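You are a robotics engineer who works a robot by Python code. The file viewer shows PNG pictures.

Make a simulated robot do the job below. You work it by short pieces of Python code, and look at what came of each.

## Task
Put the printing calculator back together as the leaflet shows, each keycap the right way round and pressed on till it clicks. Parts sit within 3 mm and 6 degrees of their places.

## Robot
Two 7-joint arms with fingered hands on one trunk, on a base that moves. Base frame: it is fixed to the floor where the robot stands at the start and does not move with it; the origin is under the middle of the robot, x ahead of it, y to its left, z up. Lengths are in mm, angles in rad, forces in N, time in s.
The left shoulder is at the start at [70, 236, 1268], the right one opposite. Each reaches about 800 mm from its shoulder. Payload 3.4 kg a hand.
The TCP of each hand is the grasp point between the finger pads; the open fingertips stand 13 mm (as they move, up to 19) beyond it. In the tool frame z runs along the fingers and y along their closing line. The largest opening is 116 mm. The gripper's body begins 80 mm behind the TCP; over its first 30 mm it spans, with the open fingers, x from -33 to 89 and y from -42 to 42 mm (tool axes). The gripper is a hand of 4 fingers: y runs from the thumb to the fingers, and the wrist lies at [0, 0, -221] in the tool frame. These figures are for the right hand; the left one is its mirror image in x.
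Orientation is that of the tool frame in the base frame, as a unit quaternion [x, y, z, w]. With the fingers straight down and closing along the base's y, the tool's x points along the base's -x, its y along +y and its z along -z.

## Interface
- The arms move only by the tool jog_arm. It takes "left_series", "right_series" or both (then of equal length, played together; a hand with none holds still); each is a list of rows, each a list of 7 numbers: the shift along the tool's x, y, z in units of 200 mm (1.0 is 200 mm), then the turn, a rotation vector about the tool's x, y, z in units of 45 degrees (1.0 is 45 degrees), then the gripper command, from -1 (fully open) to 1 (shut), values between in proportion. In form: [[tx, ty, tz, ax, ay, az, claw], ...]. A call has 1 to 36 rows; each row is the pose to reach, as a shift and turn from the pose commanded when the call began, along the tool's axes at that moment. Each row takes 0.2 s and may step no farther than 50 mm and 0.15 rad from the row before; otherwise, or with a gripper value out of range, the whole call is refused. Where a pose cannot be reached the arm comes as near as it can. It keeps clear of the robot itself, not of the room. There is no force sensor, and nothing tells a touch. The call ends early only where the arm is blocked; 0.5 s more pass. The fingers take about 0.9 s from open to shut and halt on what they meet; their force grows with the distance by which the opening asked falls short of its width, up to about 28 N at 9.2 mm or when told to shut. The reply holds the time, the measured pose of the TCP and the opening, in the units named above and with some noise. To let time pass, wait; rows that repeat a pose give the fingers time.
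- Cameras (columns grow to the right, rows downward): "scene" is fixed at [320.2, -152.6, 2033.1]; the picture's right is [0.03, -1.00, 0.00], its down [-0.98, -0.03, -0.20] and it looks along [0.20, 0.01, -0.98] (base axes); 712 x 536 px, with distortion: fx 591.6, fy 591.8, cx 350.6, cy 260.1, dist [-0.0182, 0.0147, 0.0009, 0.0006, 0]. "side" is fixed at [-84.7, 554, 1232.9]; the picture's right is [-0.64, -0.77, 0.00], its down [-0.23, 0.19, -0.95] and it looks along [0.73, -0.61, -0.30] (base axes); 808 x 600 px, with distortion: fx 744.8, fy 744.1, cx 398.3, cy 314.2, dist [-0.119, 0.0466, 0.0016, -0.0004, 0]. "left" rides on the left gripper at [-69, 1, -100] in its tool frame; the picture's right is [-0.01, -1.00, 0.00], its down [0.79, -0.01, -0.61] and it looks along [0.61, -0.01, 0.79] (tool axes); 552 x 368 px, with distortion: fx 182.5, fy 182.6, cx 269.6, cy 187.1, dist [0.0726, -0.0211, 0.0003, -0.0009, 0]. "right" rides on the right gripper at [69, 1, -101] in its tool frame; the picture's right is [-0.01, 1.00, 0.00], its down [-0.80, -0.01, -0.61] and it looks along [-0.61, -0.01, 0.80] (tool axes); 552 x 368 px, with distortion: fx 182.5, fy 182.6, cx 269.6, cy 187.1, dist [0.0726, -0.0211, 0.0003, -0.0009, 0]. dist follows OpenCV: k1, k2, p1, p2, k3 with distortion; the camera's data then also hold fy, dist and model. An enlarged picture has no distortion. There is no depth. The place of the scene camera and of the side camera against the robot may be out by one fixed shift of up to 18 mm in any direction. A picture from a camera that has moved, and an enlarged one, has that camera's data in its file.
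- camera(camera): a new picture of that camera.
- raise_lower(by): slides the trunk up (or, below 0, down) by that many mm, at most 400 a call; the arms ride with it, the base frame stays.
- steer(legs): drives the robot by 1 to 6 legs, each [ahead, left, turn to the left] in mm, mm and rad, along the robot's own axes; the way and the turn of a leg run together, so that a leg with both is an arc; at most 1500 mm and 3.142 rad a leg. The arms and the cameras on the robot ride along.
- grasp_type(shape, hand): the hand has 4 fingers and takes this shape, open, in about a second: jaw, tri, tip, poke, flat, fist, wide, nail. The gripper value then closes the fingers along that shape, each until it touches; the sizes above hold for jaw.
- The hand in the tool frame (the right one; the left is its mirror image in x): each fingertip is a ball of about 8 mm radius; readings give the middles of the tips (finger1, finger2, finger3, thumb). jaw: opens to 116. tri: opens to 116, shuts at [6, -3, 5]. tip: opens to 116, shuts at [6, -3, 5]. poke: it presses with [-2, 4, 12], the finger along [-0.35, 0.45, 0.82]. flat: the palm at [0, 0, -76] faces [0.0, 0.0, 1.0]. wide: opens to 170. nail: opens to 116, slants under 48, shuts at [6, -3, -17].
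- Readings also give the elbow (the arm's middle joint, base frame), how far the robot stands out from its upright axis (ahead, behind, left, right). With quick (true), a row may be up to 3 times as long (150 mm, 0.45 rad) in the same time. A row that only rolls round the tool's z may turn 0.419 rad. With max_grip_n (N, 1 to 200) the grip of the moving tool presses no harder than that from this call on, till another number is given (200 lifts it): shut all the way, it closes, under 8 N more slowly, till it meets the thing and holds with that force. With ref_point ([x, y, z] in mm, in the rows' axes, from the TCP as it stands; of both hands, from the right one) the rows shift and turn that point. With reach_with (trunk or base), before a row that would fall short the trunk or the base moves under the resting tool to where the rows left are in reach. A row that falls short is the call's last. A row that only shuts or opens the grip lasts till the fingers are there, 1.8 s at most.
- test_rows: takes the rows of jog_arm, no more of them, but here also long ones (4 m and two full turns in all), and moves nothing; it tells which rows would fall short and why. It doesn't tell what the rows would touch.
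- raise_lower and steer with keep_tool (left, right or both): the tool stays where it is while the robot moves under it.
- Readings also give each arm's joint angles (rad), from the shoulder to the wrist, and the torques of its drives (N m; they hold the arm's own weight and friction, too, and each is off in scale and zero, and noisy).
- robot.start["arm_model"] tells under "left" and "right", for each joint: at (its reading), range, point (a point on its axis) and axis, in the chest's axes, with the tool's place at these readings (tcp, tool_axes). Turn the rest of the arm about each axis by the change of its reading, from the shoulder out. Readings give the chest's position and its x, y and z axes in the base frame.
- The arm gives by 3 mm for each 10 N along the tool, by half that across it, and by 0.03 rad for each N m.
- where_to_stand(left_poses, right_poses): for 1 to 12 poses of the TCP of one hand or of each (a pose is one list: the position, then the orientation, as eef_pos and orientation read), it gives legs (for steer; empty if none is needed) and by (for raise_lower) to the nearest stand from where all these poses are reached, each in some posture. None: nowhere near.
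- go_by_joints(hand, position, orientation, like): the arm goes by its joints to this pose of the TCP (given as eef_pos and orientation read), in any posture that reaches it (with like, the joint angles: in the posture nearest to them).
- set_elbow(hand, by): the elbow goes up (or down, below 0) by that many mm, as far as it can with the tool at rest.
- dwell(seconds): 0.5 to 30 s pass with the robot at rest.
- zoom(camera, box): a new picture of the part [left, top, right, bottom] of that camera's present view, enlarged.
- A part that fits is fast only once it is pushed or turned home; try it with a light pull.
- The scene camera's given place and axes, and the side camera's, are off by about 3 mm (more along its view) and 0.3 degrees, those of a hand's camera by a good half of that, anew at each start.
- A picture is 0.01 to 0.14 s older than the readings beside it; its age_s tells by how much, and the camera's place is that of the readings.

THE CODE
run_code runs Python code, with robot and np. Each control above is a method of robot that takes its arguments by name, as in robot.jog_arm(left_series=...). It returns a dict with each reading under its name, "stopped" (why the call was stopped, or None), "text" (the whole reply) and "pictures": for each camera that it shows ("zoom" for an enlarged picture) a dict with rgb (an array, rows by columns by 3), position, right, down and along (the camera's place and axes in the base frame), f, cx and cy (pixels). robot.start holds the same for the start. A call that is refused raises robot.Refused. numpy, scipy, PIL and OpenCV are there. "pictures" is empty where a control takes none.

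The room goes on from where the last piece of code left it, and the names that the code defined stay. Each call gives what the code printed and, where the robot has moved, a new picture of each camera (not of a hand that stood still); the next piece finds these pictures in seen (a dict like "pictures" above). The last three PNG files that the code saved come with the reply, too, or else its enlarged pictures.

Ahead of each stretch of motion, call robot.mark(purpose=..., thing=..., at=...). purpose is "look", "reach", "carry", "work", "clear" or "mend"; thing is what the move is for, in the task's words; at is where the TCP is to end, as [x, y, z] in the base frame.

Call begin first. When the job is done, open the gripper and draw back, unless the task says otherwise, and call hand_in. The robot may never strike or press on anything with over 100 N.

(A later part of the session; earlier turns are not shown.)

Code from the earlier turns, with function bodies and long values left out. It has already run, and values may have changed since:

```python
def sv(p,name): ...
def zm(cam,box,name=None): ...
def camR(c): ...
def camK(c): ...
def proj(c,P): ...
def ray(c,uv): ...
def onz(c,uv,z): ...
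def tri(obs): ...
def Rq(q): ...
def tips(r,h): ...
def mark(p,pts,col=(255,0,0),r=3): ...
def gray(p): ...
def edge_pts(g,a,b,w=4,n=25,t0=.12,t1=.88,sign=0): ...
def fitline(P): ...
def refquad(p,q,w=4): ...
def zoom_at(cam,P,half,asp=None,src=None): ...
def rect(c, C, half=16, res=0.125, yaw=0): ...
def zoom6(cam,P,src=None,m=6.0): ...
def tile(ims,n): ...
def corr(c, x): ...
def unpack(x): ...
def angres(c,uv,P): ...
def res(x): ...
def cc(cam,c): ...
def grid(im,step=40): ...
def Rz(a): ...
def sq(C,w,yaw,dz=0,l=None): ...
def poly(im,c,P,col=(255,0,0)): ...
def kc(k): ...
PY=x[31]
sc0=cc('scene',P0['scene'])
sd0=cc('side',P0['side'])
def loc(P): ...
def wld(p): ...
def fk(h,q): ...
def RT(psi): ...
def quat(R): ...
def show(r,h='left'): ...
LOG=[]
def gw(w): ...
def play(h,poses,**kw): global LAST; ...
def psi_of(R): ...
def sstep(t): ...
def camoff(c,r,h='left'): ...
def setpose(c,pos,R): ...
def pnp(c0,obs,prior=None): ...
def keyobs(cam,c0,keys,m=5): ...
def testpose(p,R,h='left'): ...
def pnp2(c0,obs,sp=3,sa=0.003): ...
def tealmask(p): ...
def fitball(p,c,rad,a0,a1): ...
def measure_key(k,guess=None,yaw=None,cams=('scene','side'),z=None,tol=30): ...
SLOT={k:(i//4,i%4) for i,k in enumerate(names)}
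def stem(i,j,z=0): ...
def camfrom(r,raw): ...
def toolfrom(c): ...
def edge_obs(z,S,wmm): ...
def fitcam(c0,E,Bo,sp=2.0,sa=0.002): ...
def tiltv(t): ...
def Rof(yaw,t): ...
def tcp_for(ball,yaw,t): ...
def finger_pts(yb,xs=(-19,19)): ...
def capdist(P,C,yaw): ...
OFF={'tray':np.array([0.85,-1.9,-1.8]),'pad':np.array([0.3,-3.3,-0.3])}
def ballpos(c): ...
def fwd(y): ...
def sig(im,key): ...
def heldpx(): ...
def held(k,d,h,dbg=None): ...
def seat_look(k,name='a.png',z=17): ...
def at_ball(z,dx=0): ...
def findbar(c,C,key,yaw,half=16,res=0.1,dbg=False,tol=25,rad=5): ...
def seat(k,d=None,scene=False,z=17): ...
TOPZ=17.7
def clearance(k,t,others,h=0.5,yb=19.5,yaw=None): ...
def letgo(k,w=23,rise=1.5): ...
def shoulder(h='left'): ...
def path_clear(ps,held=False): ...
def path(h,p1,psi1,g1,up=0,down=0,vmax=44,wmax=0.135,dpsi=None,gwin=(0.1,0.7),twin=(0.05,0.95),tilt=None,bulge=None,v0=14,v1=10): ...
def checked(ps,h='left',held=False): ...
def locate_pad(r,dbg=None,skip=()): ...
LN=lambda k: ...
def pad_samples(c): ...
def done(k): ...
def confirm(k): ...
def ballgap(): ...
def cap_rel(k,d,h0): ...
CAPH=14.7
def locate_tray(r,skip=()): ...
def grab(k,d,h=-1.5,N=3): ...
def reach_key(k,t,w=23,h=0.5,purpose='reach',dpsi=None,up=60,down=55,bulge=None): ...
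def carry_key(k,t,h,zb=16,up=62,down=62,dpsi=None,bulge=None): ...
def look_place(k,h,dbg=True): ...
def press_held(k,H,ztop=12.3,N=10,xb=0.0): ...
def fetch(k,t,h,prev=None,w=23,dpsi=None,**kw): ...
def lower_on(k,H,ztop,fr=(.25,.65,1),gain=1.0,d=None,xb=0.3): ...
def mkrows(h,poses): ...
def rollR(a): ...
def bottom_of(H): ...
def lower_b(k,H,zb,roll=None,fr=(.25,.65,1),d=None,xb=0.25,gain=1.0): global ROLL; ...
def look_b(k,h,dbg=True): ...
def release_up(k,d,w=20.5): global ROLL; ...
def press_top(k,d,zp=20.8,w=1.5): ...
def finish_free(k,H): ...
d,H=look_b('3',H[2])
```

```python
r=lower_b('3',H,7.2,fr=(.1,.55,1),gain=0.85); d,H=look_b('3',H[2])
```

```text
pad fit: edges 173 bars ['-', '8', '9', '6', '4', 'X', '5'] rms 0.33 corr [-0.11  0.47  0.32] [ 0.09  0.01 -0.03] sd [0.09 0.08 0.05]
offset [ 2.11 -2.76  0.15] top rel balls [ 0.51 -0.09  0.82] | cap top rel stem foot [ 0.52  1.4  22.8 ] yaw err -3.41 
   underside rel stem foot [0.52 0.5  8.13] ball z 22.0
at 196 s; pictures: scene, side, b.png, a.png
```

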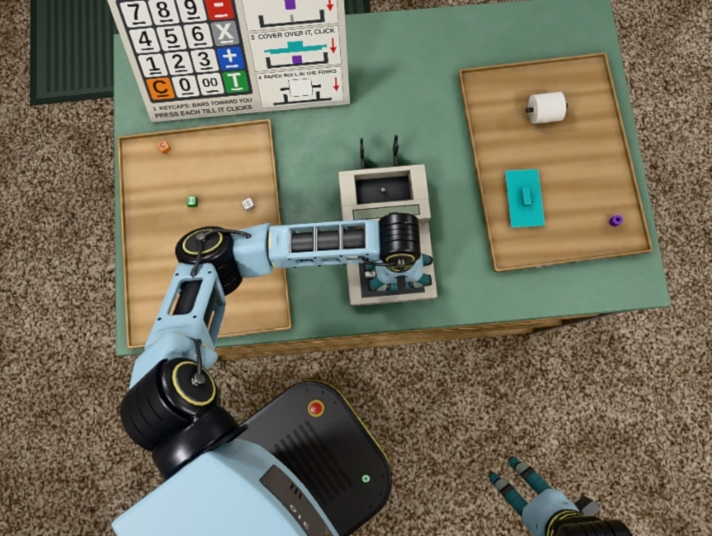

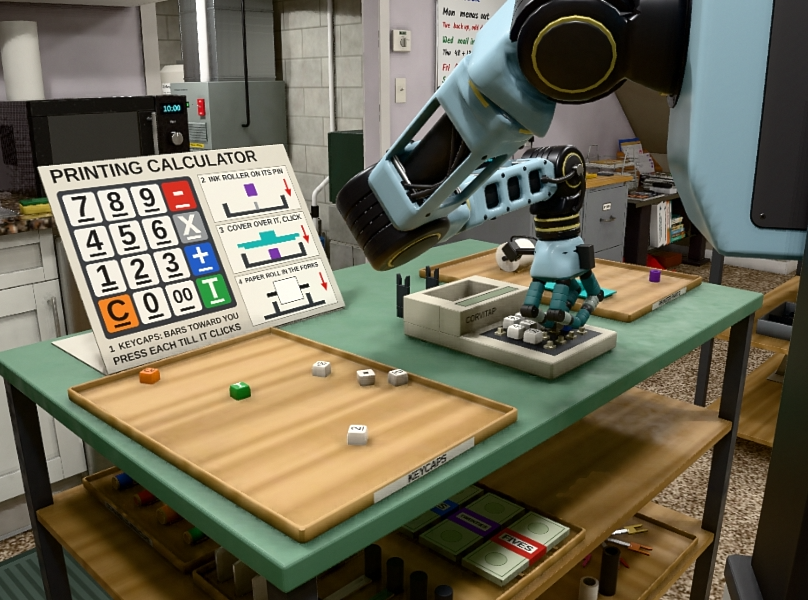

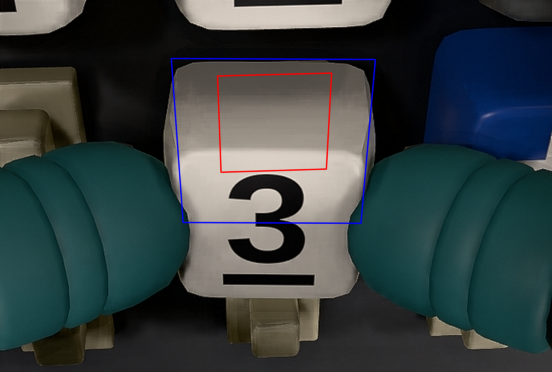

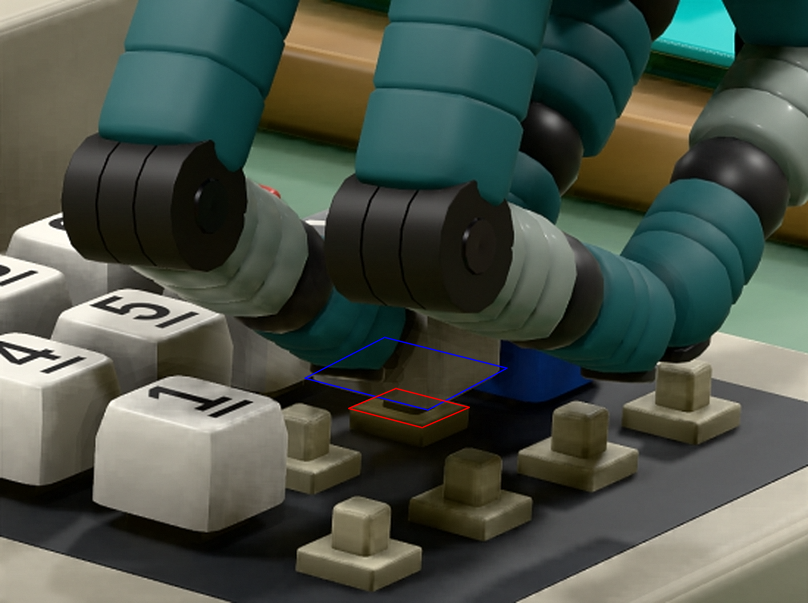

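```python
d,t=release_up('3',d,20.5)
assert t is not None and np.abs(t[:2]).max()<0.9 and t[2]<20
d=press_top('3',d); done('3')
d,H=fetch('2',8,-1.1,prev='3')
r=lower_b('2',H,10.4,d=d); d,H=look_b('2',H[2])
```

```text
pad fit: edges 220 bars ['-', '8', '9', '6', '4', 'X', '5', '1'] rms 0.40 corr [0.18 0.45 0.35] [0.06 0.05 0.1 ] sd [0.09 0.08 0.04]
ball [-0.03 -0.29 32.32]
3: side [ 0.14 -0.27] yaw 0.3 L 8.89; hand [-0.21  0.1 ] yaw 0.3 L 9.06; => [-0.09  0.1  18.96]
   by length [ 0.11  0.11 19.23]
pad fit: edges 137 bars ['-', '8', '9', '6', '4', 'X', '5'] rms 0.37 corr [-0.66 -0.52  0.82] [ 0.18  0.04 -0.08] sd [0.09 0.09 0.05]
pressed: ball [-0.67 -0.02 22.62] [[-18.9, 4.1, -19.0], [18.7, 5.2, -17.6], [19.5, -5.3, -18.0], [-19.3, -4.8, -18.7]]
2 t 203.5 q [0.031, 2.152, -1.333, 2.354, -1.836, 0.195, 0.572] elbow [490.3, 220.9, 1398.1] [69.3, -14.9, -0.911]
tray fit ['2', '0'] rms 0.36 corr [-0.11  0.84  0.84]
offset [ 0.99 -1.75 -0.16] ball rel key [-0.58  0.23 16.9 ] yaw err 0.13
3: side [ 1.11 -2.08] yaw 0.3 L 9.02; scene [ 0.01 -0.3 ] yaw 0.5 L 8.93; => [-0.05 -0.17 17.74]
   3 clicked
tray fit ['2'] rms 0.22 corr [-0.64  0.14  0.01]
top rel balls [0.67 0.73 3.27] [-0.02  0.71  2.48]
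shut: trim [0.   0.72 1.77] gap 33.3 top rel balls [0.81 0.31 1.15] yaw -0.6
ball gap 17.86
2 t 209.5 w 9.9 q [0.504, 0.805, -0.665, 1.801, -2.072, 1.688, 0.096] elbow [513.0, 90.4, 1101.0]
ball gap 15.45
pad fit: edges 149 bars ['-', '8', '9', '6', '4', 'X', '5', '+'] rms 0.35 corr [-1.66 -0.55 -0.02] [0.06 0.09 0.01] sd [0.1  0.09 0.05]
offset [ 0.58 -2.35  0.61] top rel balls [1.08 0.18 0.11] | cap top rel stem foot [-0.65  0.26 31.97] yaw err -0.80 
pad fit: edges 126 bars ['-', '8', '9', '6', '4', 'X', '5'] rms 0.34 corr [-0.94 -0.3  -0.3 ] [0.12 0.   0.09] sd [0.1  0.09 0.05]
offset [ 1.15 -2.34  0.36] top rel balls [1.11 0.14 0.16] | cap top rel stem foot [ 0.09  0.02 24.67] yaw err -0.97 
   underside rel stem foot [0.09 0.02 9.97] ball z 24.5
at 211 s; pictures: scene, left, side, b.png, a.png
```

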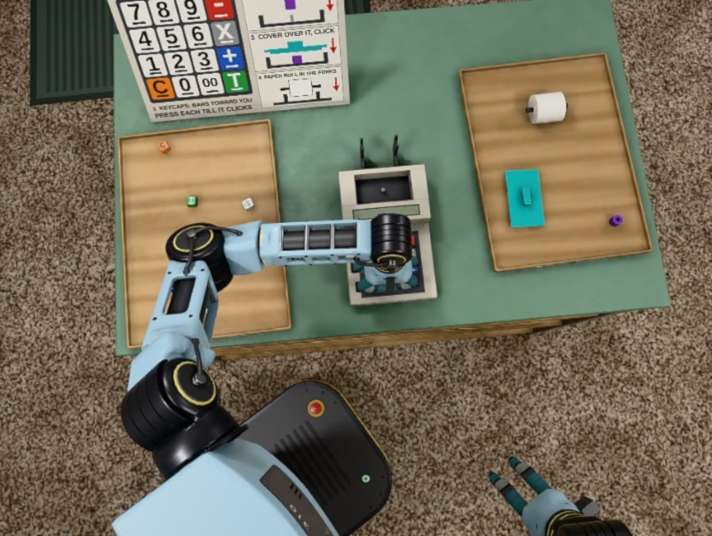

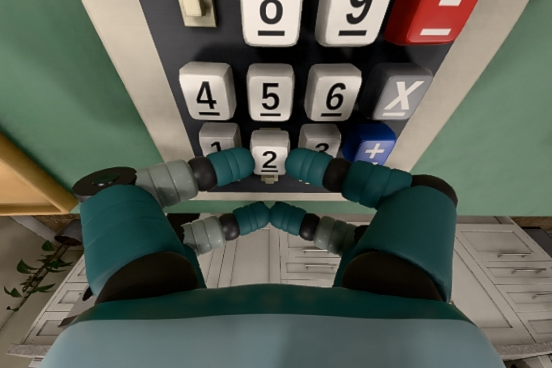

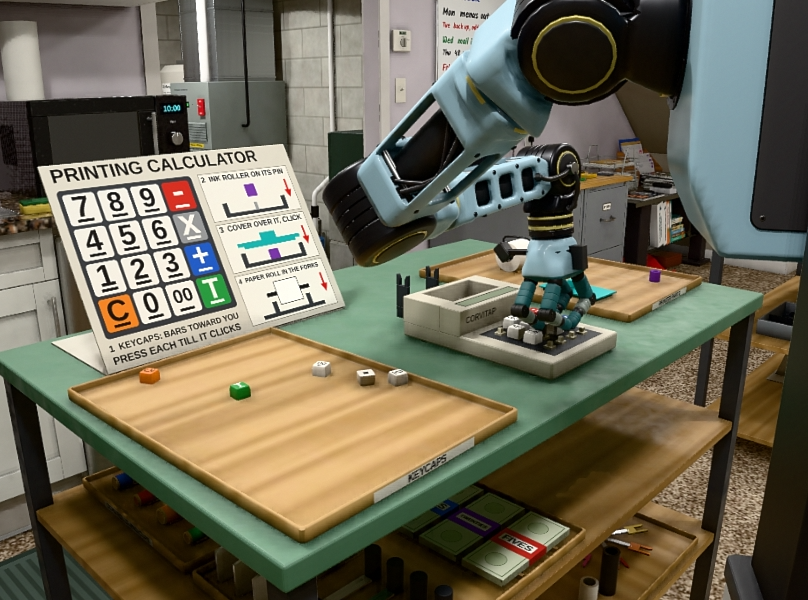

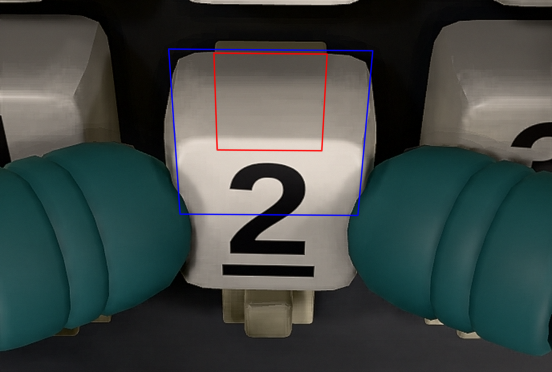

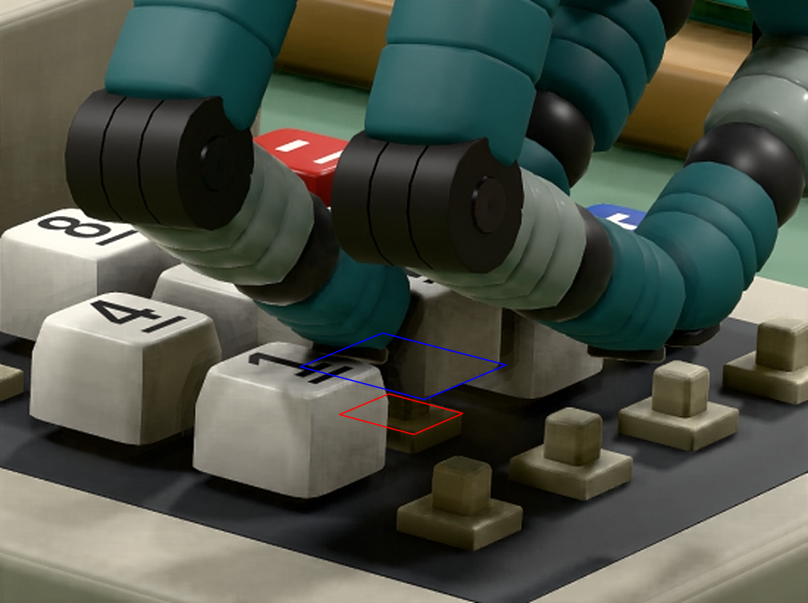

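```python
r=lower_b('2',H,6.8,fr=(.2,.6,1),gain=0.6); d,H=look_b('2',H[2])
e=loc(bottom_of(H))-loc(stem(*SLOT['2']))
assert np.abs(e[:2]).max()<0.65 and e[2]<8.4
d,t=release_up('2',d,20)
assert t is not None and np.abs(t[:2]).max()<0.9 and t[2]<20
d=press_top('2',d); done('2')
```

```text
pad fit: edges 155 bars ['-', '8', '9', '6', '4', 'X', '5'] rms 0.33 corr [-0.65 -0.53  0.8 ] [ 0.03 -0.05  0.11] sd [0.09 0.08 0.05]
offset [ 1.51 -2.36  0.93] top rel balls [1.16 0.11 0.42] | cap top rel stem foot [ 0.56 -0.11 22.37] yaw err -0.47 
   underside rel stem foot [ 0.56 -0.11  7.67] ball z 22.0
pad fit: edges 166 bars ['-', '8', '9', '6', '4', 'X', '5', '+'] rms 0.35 corr [-0.75  1.13  0.03] [0.11 0.05 0.07] sd [0.1  0.09 0.05]
ball [-0.43 -0.09 31.12]
2: side [-0.13 -0.15] yaw 1.9 L 8.87; hand [-0.4  -0.02] yaw 1.7 L 9.06; => [-0.28  0.   18.92]
   by length [-0.25  0.   19.01]
pad fit: edges 109 bars ['-', '8', '9', '6', '4', 'X', '5'] rms 0.33 corr [-1.72  1.21  0.52] [ 0.07 -0.02  0.04] sd [0.1  0.09 0.05]
pressed: ball [-0.22  0.04 22.19] [[-19.0, 3.5, -19.0], [19.6, 5.2, -19.7], [18.9, -5.1, -18.7], [-18.5, -5.0, -18.6]]
at 216 s; pictures: scene, left, side, b.png, a.png
```

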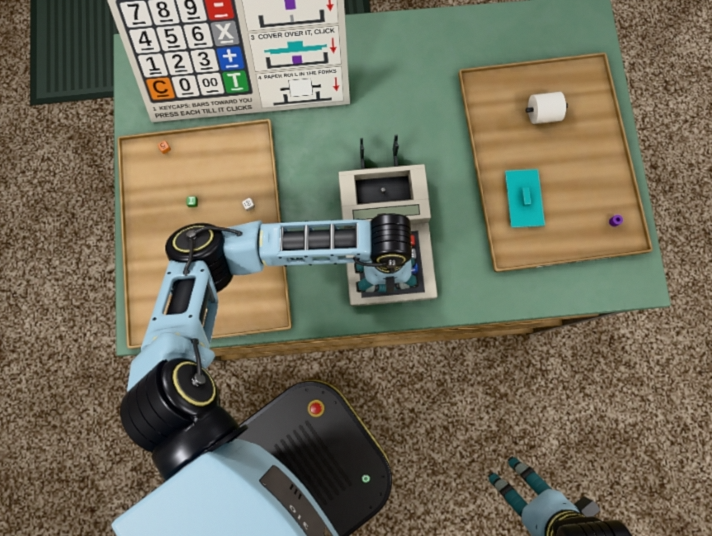

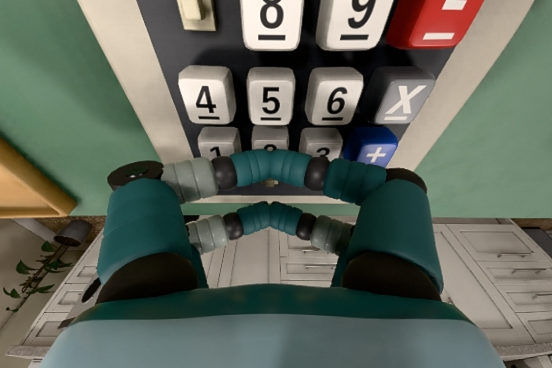

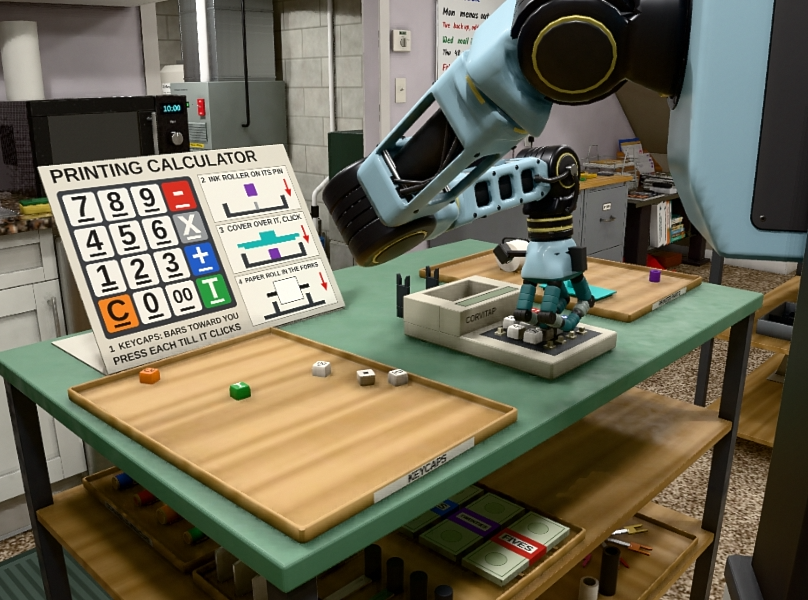

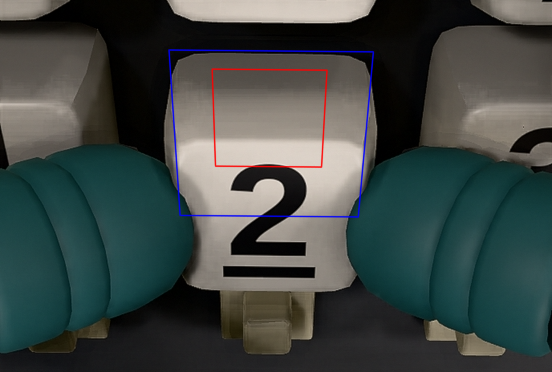

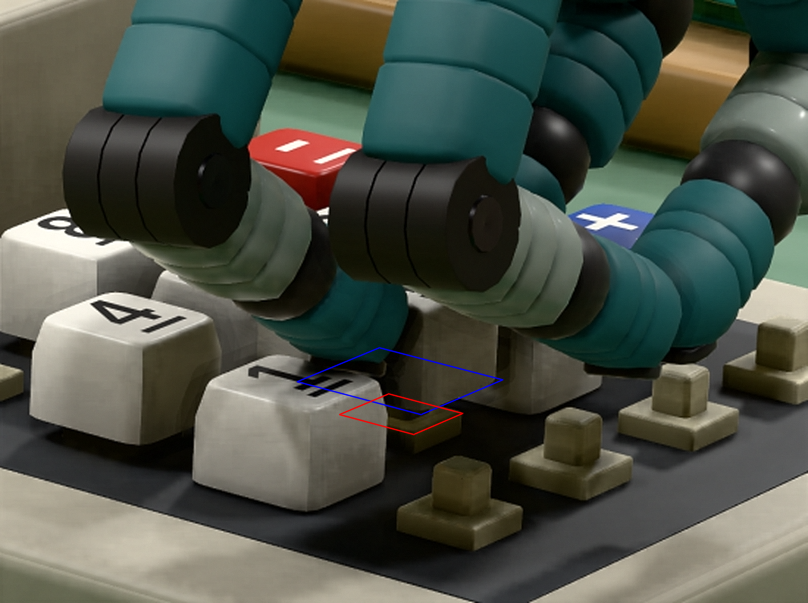

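```python
# leaflet's left edge as the meeting line of two viewing planes
def vplane(c,a,b): 
    n=np.cross(*ray(c,[a,b])); return n/np.linalg.norm(n),c['position']
n1,o1=vplane(sc0,(151,121),(108,0)); n2,o2=vplane(sd0,(109,375),(38,168))
for zz in(865,925,1000,1100): print(zz,np.linalg.solve([n1,n2,[0,0,1]],[n1@o1,n2@o2,zz]))
d,H=fetch('T',8,-1.8,prev='2')
r=lower_b('T',H,7.0,d=d,fr=(.2,.55,.85,1)); d,H=look_b('T',H[2])
```

```text
865 [855.29 282.49 865.  ]
925 [889.97 286.6  925.  ]
1000 [ 933.32  291.75 1000.  ]
1100 [ 991.12  298.61 1100.  ]
T t 219.4 q [0.194, 1.922, -1.204, 1.623, -0.955, 0.757, -1.157] elbow [504.3, 240.3, 1340.3] [69.3, -14.9, -0.911]
tray fit ['00', 'T'] rms 0.20 corr [-0.53 -0.81 -1.01]
offset [1.6  0.12 0.14] ball rel key [ 0.19  1.58 17.13] yaw err -0.04
2: side [ 1.04 -1.76] yaw -0.1 L 9.01; scene [-0.1  -0.21] yaw 0.2 L 8.88; => [-0.09 -0.08 17.68]
   2 clicked
tray fit ['00', 'T'] rms 0.23 corr [ 0.12 -0.67 -0.74]
top rel balls [-0.07  1.5   2.25] [0.29 1.54 2.66]
shut: trim [0.   1.52 0.66] gap 33.6 top rel balls [0.27 0.22 2.77] yaw -0.3
ball gap 2.41
T t 226.9 w 9.3 q [0.625, 0.613, -0.745, 1.648, -2.155, 1.716, 0.126] elbow [502.8, 37.5, 1088.8]
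ball gap 0.10
pad fit: edges 174 bars ['6', '4', 'X', '5', '+', '1', '3', '2'] rms 0.36 corr [-0.92 -0.23 -0.03] [ 0.06 -0.04  0.06] sd [0.1  0.1  0.07]
offset [ 0.48 -2.73 -0.64] top rel balls [ 0.1   0.4  -1.17] | cap top rel stem foot [-1.77  0.15 27.83] yaw err -0.15 
Traceback (most recent call last):
  File "code83", line 7, in <module>
    d,H=fetch('T',8,-1.8,prev='2')
        ~~~~~^^^^^^^^^^^^^^^^^^^^^
  File "code63", line 7, in fetch
    d,H=look_place(k,h+1,False); e=loc(H[0])-loc(stem(*SLOT[k])); assert np.abs(e[:2]).max()<4 and abs(H[1]-PY)<.08 and 28<e[2]<35
                                                                         ^^^^^^^^^^^^^^^^^^^^^^^^^^^^^^^^^^^^^^^^^^^^^^^^^^^^^^^^^
AssertionError
at 227 s; pictures: scene, left, side, 1277_zoom.png, 1278_zoom.png, 1279_zoom.png
```

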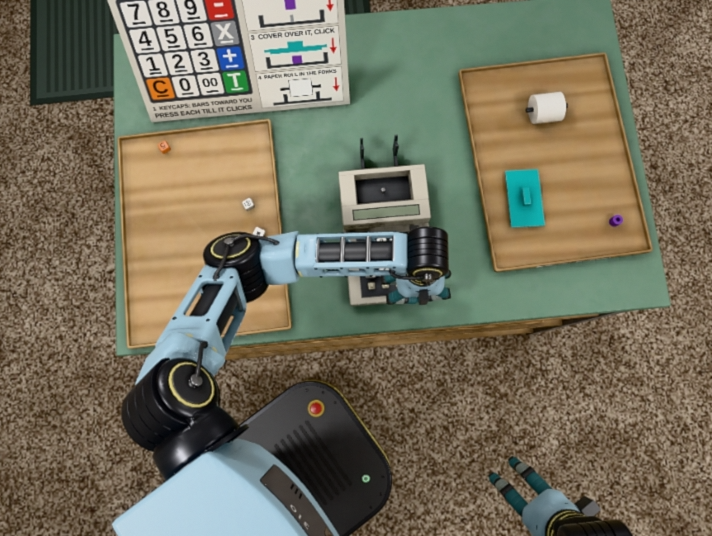

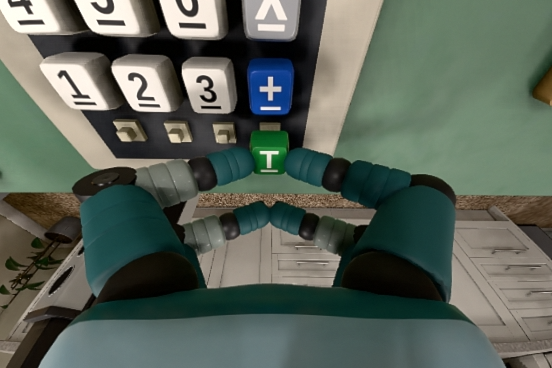

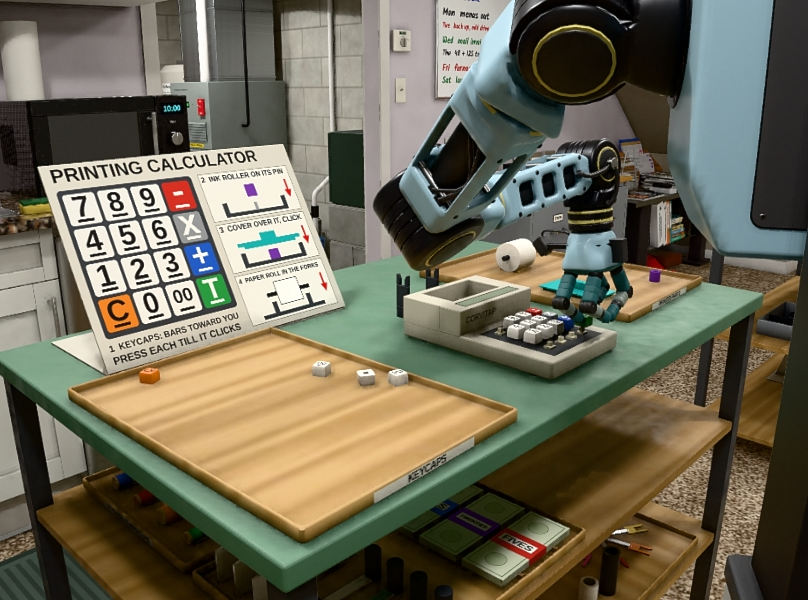

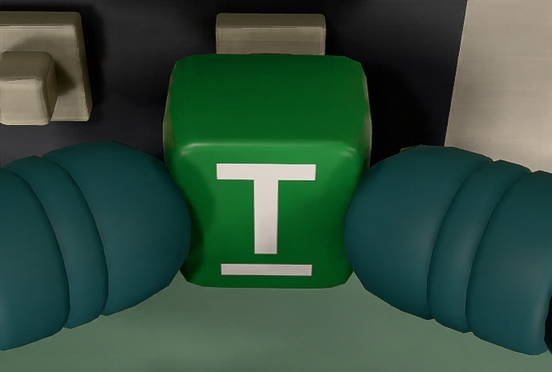

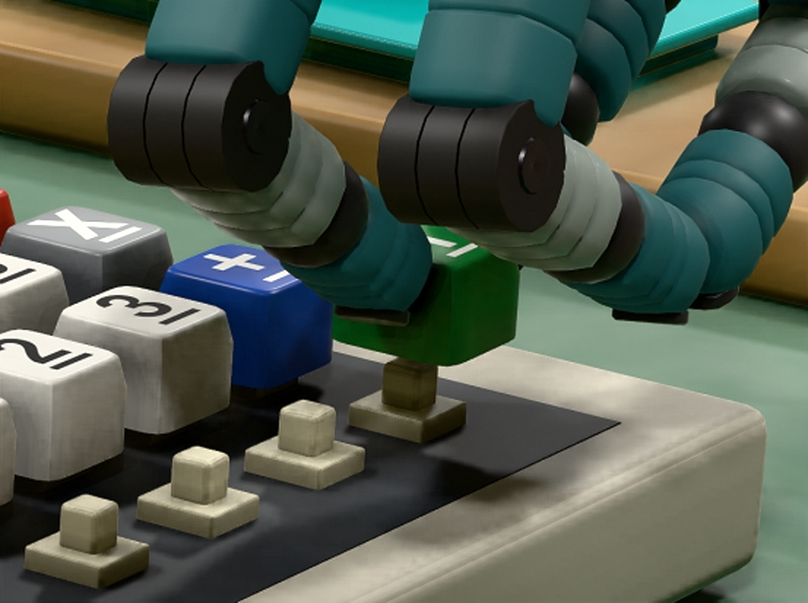

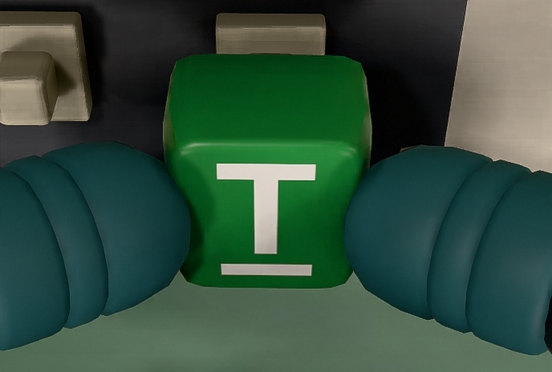

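```python
d,H=look_b('T',1.0)
```

```text
pad fit: edges 175 bars ['6', '4', 'X', '5', '+', '1', '3', '2'] rms 0.35 corr [-0.93 -0.23 -0.04] [ 0.06 -0.04  0.07] sd [0.1  0.1  0.07]
offset [ 0.48 -2.73 -0.63] top rel balls [ 0.13  0.39 -1.13] | cap top rel stem foot [-1.74  0.15 27.87] yaw err -0.20 
   underside rel stem foot [-1.74  0.15 13.17] ball z 29.0
at 227 s; pictures: b.png, a.png
```

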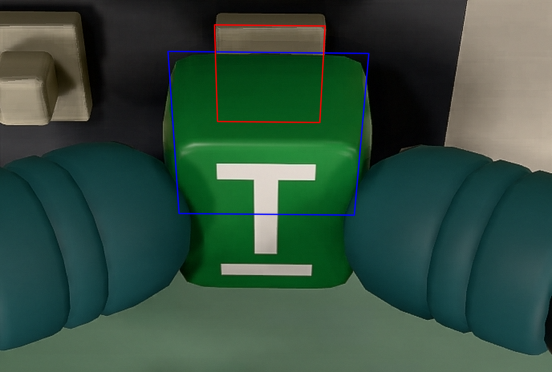

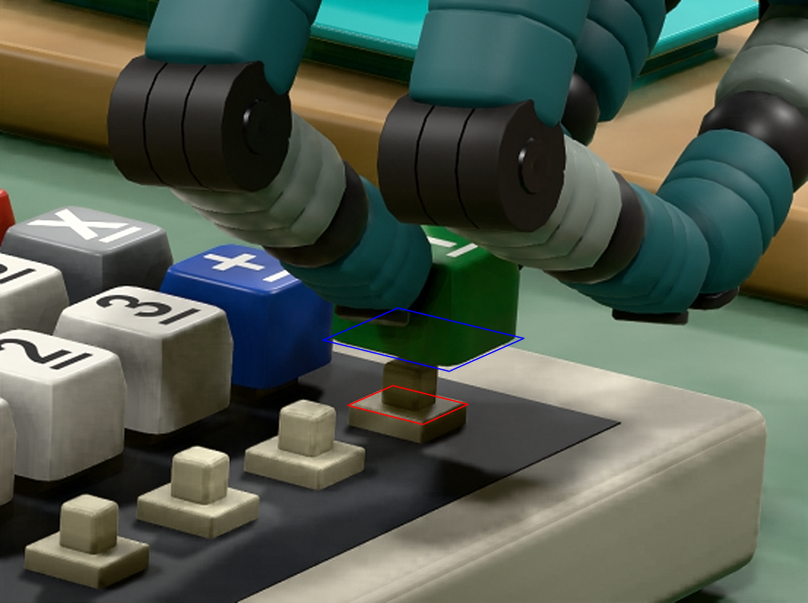

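```python
r=lower_b('T',H,6.8,d=d,fr=(.1,.5,.85,1)); d,H=look_b('T',H[2])
```

```text
pad fit: edges 147 bars ['6', '4', 'X', '5', '+', '1', '3', '2'] rms 0.33 corr [0.3  0.02 0.53] [ 0.08 -0.09  0.01] sd [0.09 0.11 0.08]
offset [ 2.24 -2.96 -0.01] top rel balls [ 0.23  0.44 -0.57] | cap top rel stem foot [ 1.29 -0.49 22.39] yaw err 0.30 
   underside rel stem foot [ 1.29 -0.49  7.69] ball z 23.0
at 228 s; pictures: scene, left, side, b.png, a.png
```

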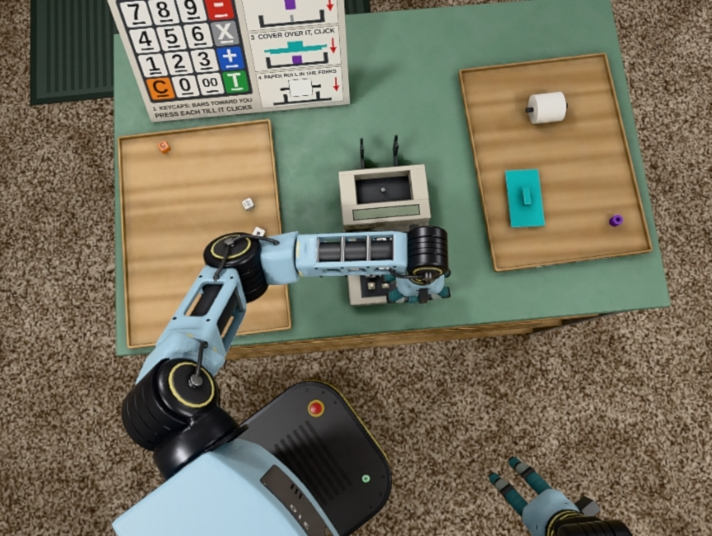

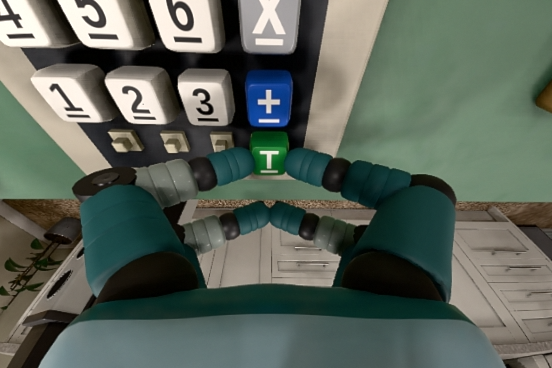

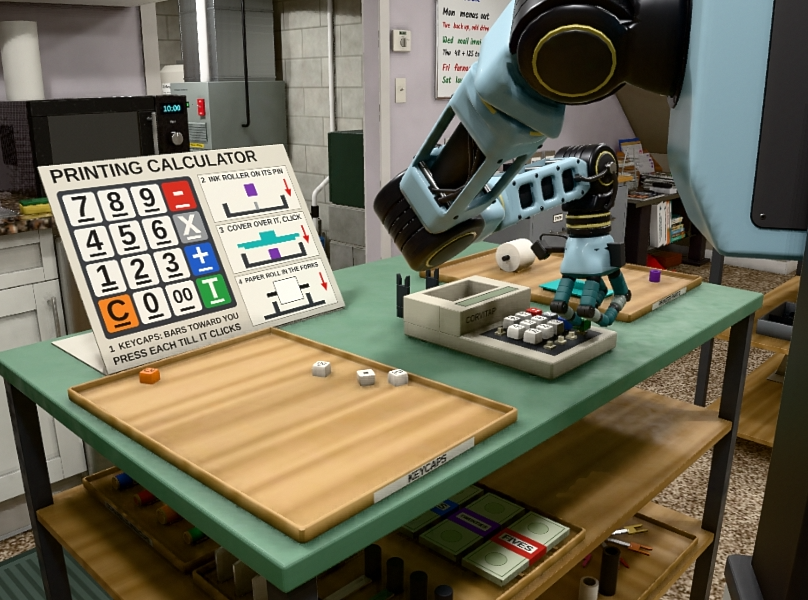

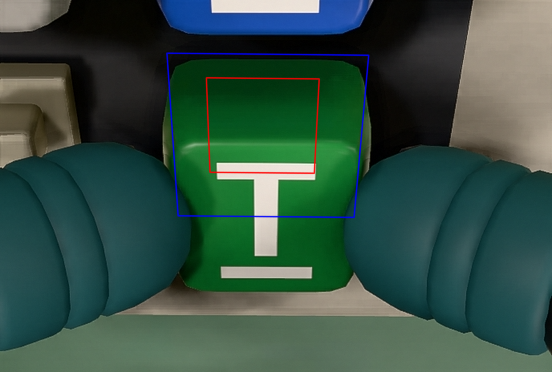

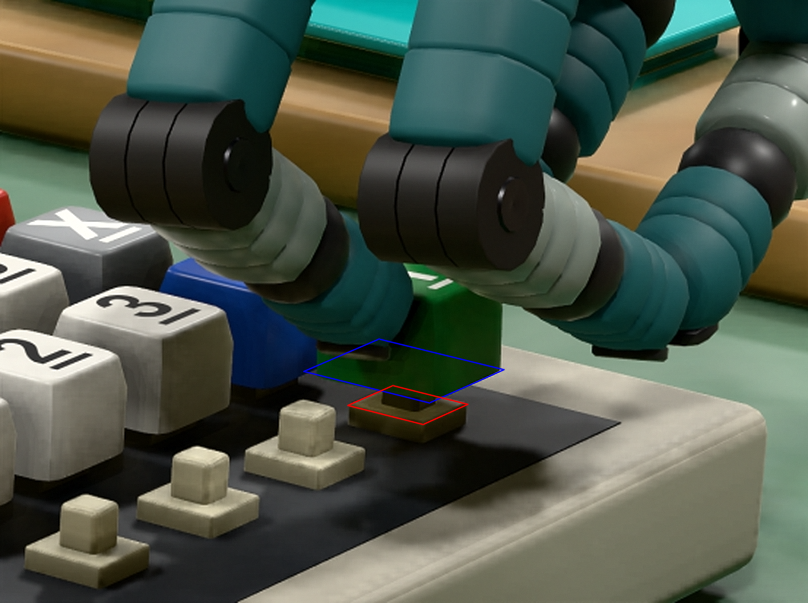

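```python
finish_free('T',H)
def carry_key(k,t,h,zb=17,up=62,down=62,dpsi=None,bulge=None):
    i,j=SLOT[k]; tgt=tcp_for(stem(i,j,zb+CAPH+h+1),PY,t)-OFF['pad']
    ps=checked(path('left',tgt,PY,1.0,up=up,down=down,tilt=tiltv(t),twin=(0.08,0.85),dpsi=dpsi,v0=20,v1=12,bulge=bulge,vmax=32),held=True)
    robot.mark(purpose='carry',thing='keycap '+k,at=[float(a) for a in tcp_for(stem(i,j,20+h),PY,t)])
    r=play('left',ps); print(k,'t',r['time_s'],'w',r['left_width'],'q',r['left_joint angles'],'elbow',r['left_elbow']); ballgap(); return r
def fetch(k,t,h,prev=None,w=23,dpsi=None,**kw):
    d=reach_key(k,t,w=w,dpsi=dpsi,**kw)
    if prev: confirm(prev)
    h=grab(k,d,h)
    carry_key(k,t,h)
    d,H=look_place(k,h+1,False); e=loc(H[0])-loc(stem(*SLOT[k])); assert np.abs(e[:2]).max()<4 and abs(H[1]-PY)<.08 and 27<e[2]<36
    return d,H
OFF['pad']=np.array([1.5,-2.8,-0.5])
d,H=fetch('C',6,-2.4,prev='T')
r=lower_b('C',H,6.8,d=d,fr=(.2,.55,.85,1)); d,H=look_b('C',H[2])
```

```text
pad fit: edges 135 bars ['6', 'X', '5', '+', '1', '3', '2'] rms 0.30 corr [-0.66 -0.89  0.32] [ 0.15 -0.08  0.  ] sd [0.09 0.12 0.07]
pressed: ball 14.9 (asked 12.9)
pad fit: edges 143 bars ['6', 'X', '5', '+', '1', '3', '2'] rms 0.29 corr [0.05 0.5  0.74] [ 0.15 -0.05  0.05] sd [0.09 0.12 0.08]
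pulled: ball 19.7 top [-0.05 -0.16 17.64]
T: side none; hand [-0.   -0.15] yaw 0.2 L 9.08;
C t 235.0 q [0.138, 1.527, -0.857, 0.763, -0.972, 1.15, -1.026] elbow [526.1, 223.7, 1241.2] [69.3, -14.9, -0.911]
tray fit ['C'] rms 0.06 corr [-0.16 -0.08 -0.01]
offset [3.43 0.52 0.29] ball rel key [ 2.77  0.7  17.23] yaw err 0.14
T: side [ 1.15 -2.1 ] yaw 0.1 L 9.38; scene [-0.08 -0.31] yaw 0.1 L 9.30; => [-0.05 -0.13 17.75]
   T clicked
tray fit ['C'] rms 0.43 corr [ 0.98 -0.79 -0.04]
top rel balls [0.19 0.9  3.04] [0.75 0.88 3.69]
shut: trim [0.   0.89 0.97] gap 31.5 top rel balls [0.96 0.53 3.36] yaw -0.6
ball gap 18.54
C t 243.8 w 9.9 q [-1.077, 2.442, 0.44, 1.974, -1.314, 0.674, 0.344] elbow [556.1, 16.6, 1345.4]
ball gap 18.15
pad fit: edges 132 bars ['6', '4', 'X', '5', '+', '1', '3', '2', 'T'] rms 0.38 corr [-1.07 -0.25  1.41] [ 0.03 -0.06  0.06] sd [0.1  0.12 0.08]
offset [ 1.49 -1.82 -1.33] top rel balls [1.28 0.61 2.83] | cap top rel stem foot [ 1.34  1.58 31.4 ] yaw err -0.42 
pad fit: edges 112 bars ['6', '4', 'X', '5', '+', '1', '3', '2', 'T'] rms 0.33 corr [-0.98  1.02  0.05] [ 0.06 -0.05  0.  ] sd [0.09 0.11 0.08]
offset [ 1.5  -2.76 -0.9 ] top rel balls [1.28 0.73 2.81] | cap top rel stem foot [-0.16 -0.44 21.62] yaw err 0.12 
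   underside rel stem foot [-0.16 -0.44  6.92] ball z 18.8
at 245 s; pictures: scene, left, side, b.png, a.png
```

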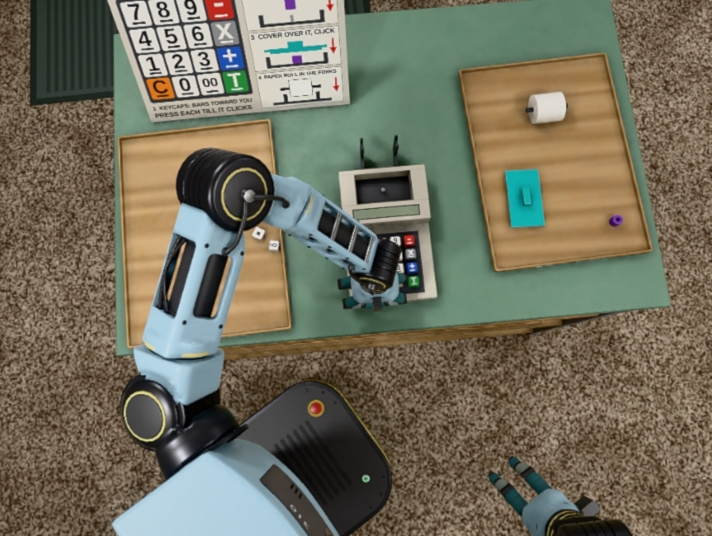

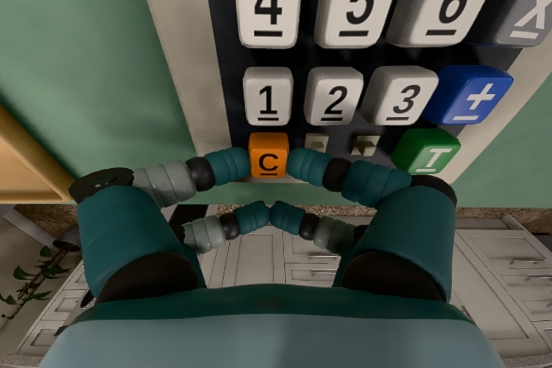

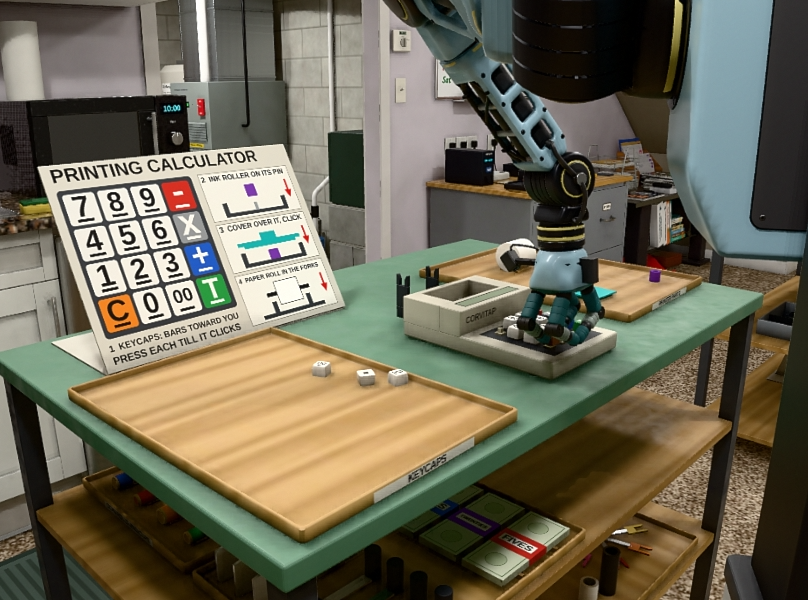

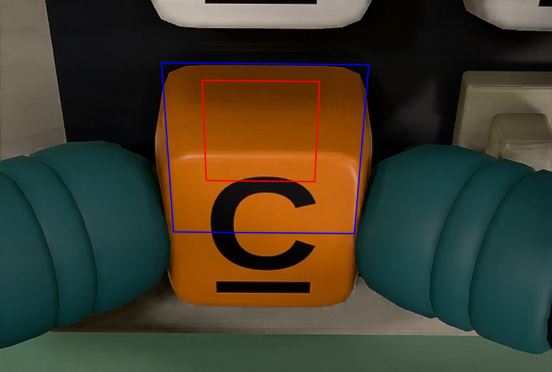

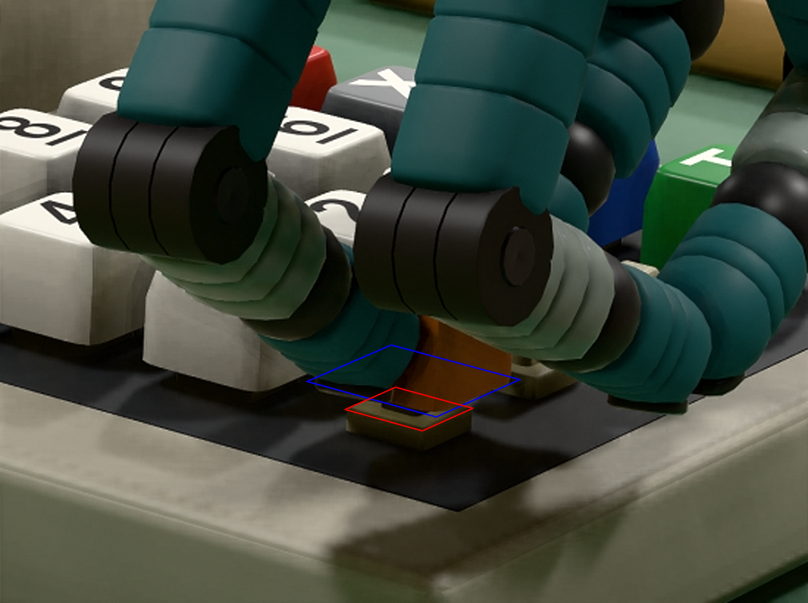

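```python
finish_free('C',H)
d,H=fetch('00',8,-1.9,prev='C')
r=lower_b('00',H,10.4,roll=-3.5 if H[2]>-1 else -4.5,d=d); d,H=look_b('00',H[2])
```

```text
pad fit: edges 97 bars ['6', '4', '5', '+', '1', '3', '2'] rms 0.36 corr [-1.41 -0.32  1.38] [ 0.09 -0.13 -0.04] sd [0.09 0.12 0.07]
pressed: ball 11.6 (asked 9.5)
pad fit: edges 107 bars ['6', '4', 'X', '5', '+', '1', '3', '2', 'T'] rms 0.37 corr [-0.22 -0.31  0.65] [-0.04 -0.02  0.11] sd [0.09 0.11 0.07]
pulled: ball 16.4 top [-0.01 -0.07 17.9 ]
C: side none; hand [-0.18 -0.07] yaw 0.3 L 9.04;
00 t 251.9 q [-0.176, 1.819, -0.6, 1.73, -1.4, 0.918, -1.648] elbow [530.0, 212.3, 1317.7] [69.3, -14.9, -0.911]
tray fit ['0', '00'] rms 0.38 corr [-1.34  0.36 -1.69]
offset [ 2.55 -2.16  0.26] ball rel key [ 1.14  0.69 17.22] yaw err 0.27
C: side [ 1.02 -1.88] yaw 0.3 L 8.99; scene [-0.14 -0.19] yaw 0.5 L 8.97; => [-0.14 -0.08 17.75]
   C clicked
tray fit ['0', '00'] rms 0.16 corr [-0.16 -0.14  0.49]
top rel balls [0.9  0.93 3.47] [0.98 0.93 3.58]
shut: trim [0.94 0.93 1.63] gap 33.1 top rel balls [0.18 0.12 2.17] yaw -0.8
ball gap 18.63
00 t 259.3 w 0.0 q [0.712, 0.799, -0.932, 1.756, -1.991, 1.59, 0.208] elbow [528.1, 69.0, 1123.4]
ball gap 0.10
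pad fit: edges 119 bars ['6', '4', 'X', '5', '+', '1', '3', '2', 'C'] rms 0.35 corr [-1.23  0.4   0.86] [ 0.14  0.08 -0.02] sd [0.1  0.13 0.06]
no bar
Traceback (most recent call last):
  File "code87", line 3, in <module>
    d,H=fetch('00',8,-1.9,prev='C')
        ~~~~~^^^^^^^^^^^^^^^^^^^^^^
  File "code86", line 13, in fetch
    d,H=look_place(k,h+1,False); e=loc(H[0])-loc(stem(*SLOT[k])); assert np.abs(e[:2]).max()<4 and abs(H[1]-PY)<.08 and 27<e[2]<36
                                       ~^^^
TypeError: 'NoneType' object is not subscriptable
at 259 s; pictures: scene, left, side, b.png
```

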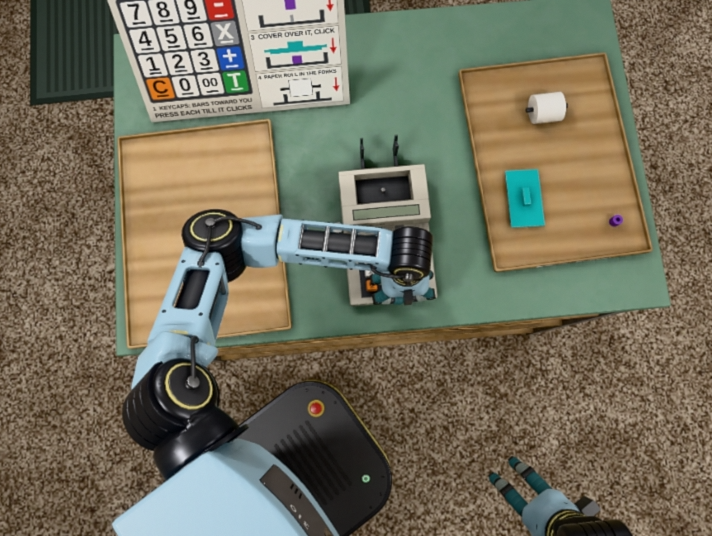

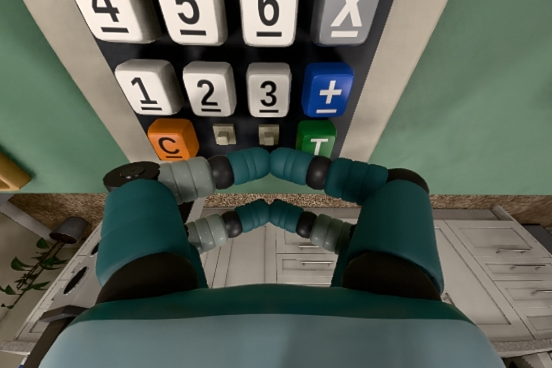

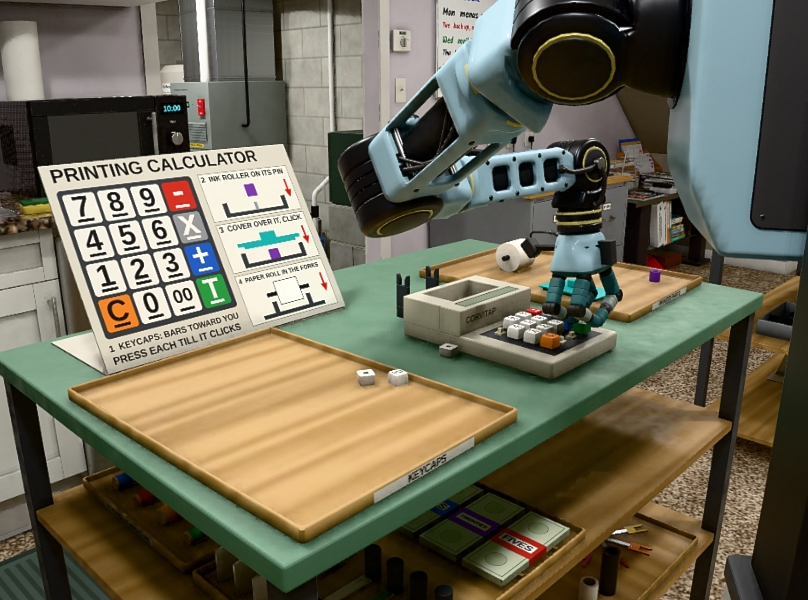

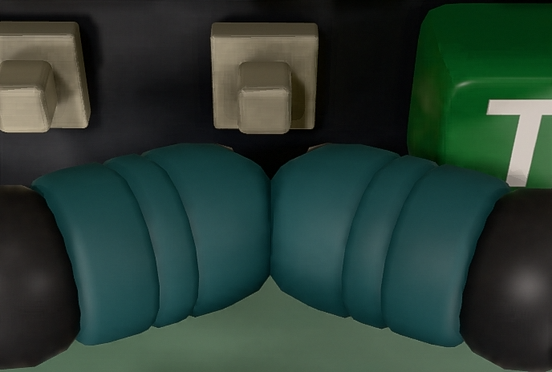

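```python
pu=cc('side',zm('side',[410,322,490,377],'a.png'))
g=onz(sd0,(449,346),876)[0]; print(g,loc(g))
pv=cc('scene',zoom6('scene',g,sc0,6)); sv(pv,'b.png')
for h_,c_,r_ in LOG[-4:]: print(c_['p'],r_['time_s'],r_['left_fingertips'],r_['left_joint angles'])
```

```text
[ 625.82 -110.13  876.  ] [ 80.42 103.78 -10.78]
[664.5   85.46 881.89] 251.9 [[-18.7, 19.0, -17.5], [18.4, 20.2, -17.1], [19.3, -18.6, -17.7], [-18.9, -19.8, -16.7]] [-0.176, 1.819, -0.6, 1.73, -1.4, 0.918, -1.648]
[663.32  86.08 862.37] 253.1 [[-18.7, 19.0, -17.5], [18.4, 20.2, -17.1], [19.3, -18.6, -17.7], [-18.9, -19.8, -16.7]] [-0.206, 1.744, -0.571, 1.696, -1.47, 0.923, -1.63]
[664.61  85.75 864.  ] 254.2 [[-19.7, 16.4, -17.3], [19.3, 6.7, -17.0], [18.8, -6.8, -18.6], [-18.5, -16.7, -18.2]] [-0.204, 1.747, -0.571, 1.695, -1.464, 0.925, -1.634]
[ 496.05 -239.75  903.62] 259.3 [[-18.9, 6.0, -18.7], [19.5, 5.5, -15.1], [19.0, -5.9, -15.8], [-19.3, -7.0, -17.9]] [0.712, 0.799, -0.932, 1.756, -1.991, 1.59, 0.208]
at 259 s; pictures: a.png, b.png
```

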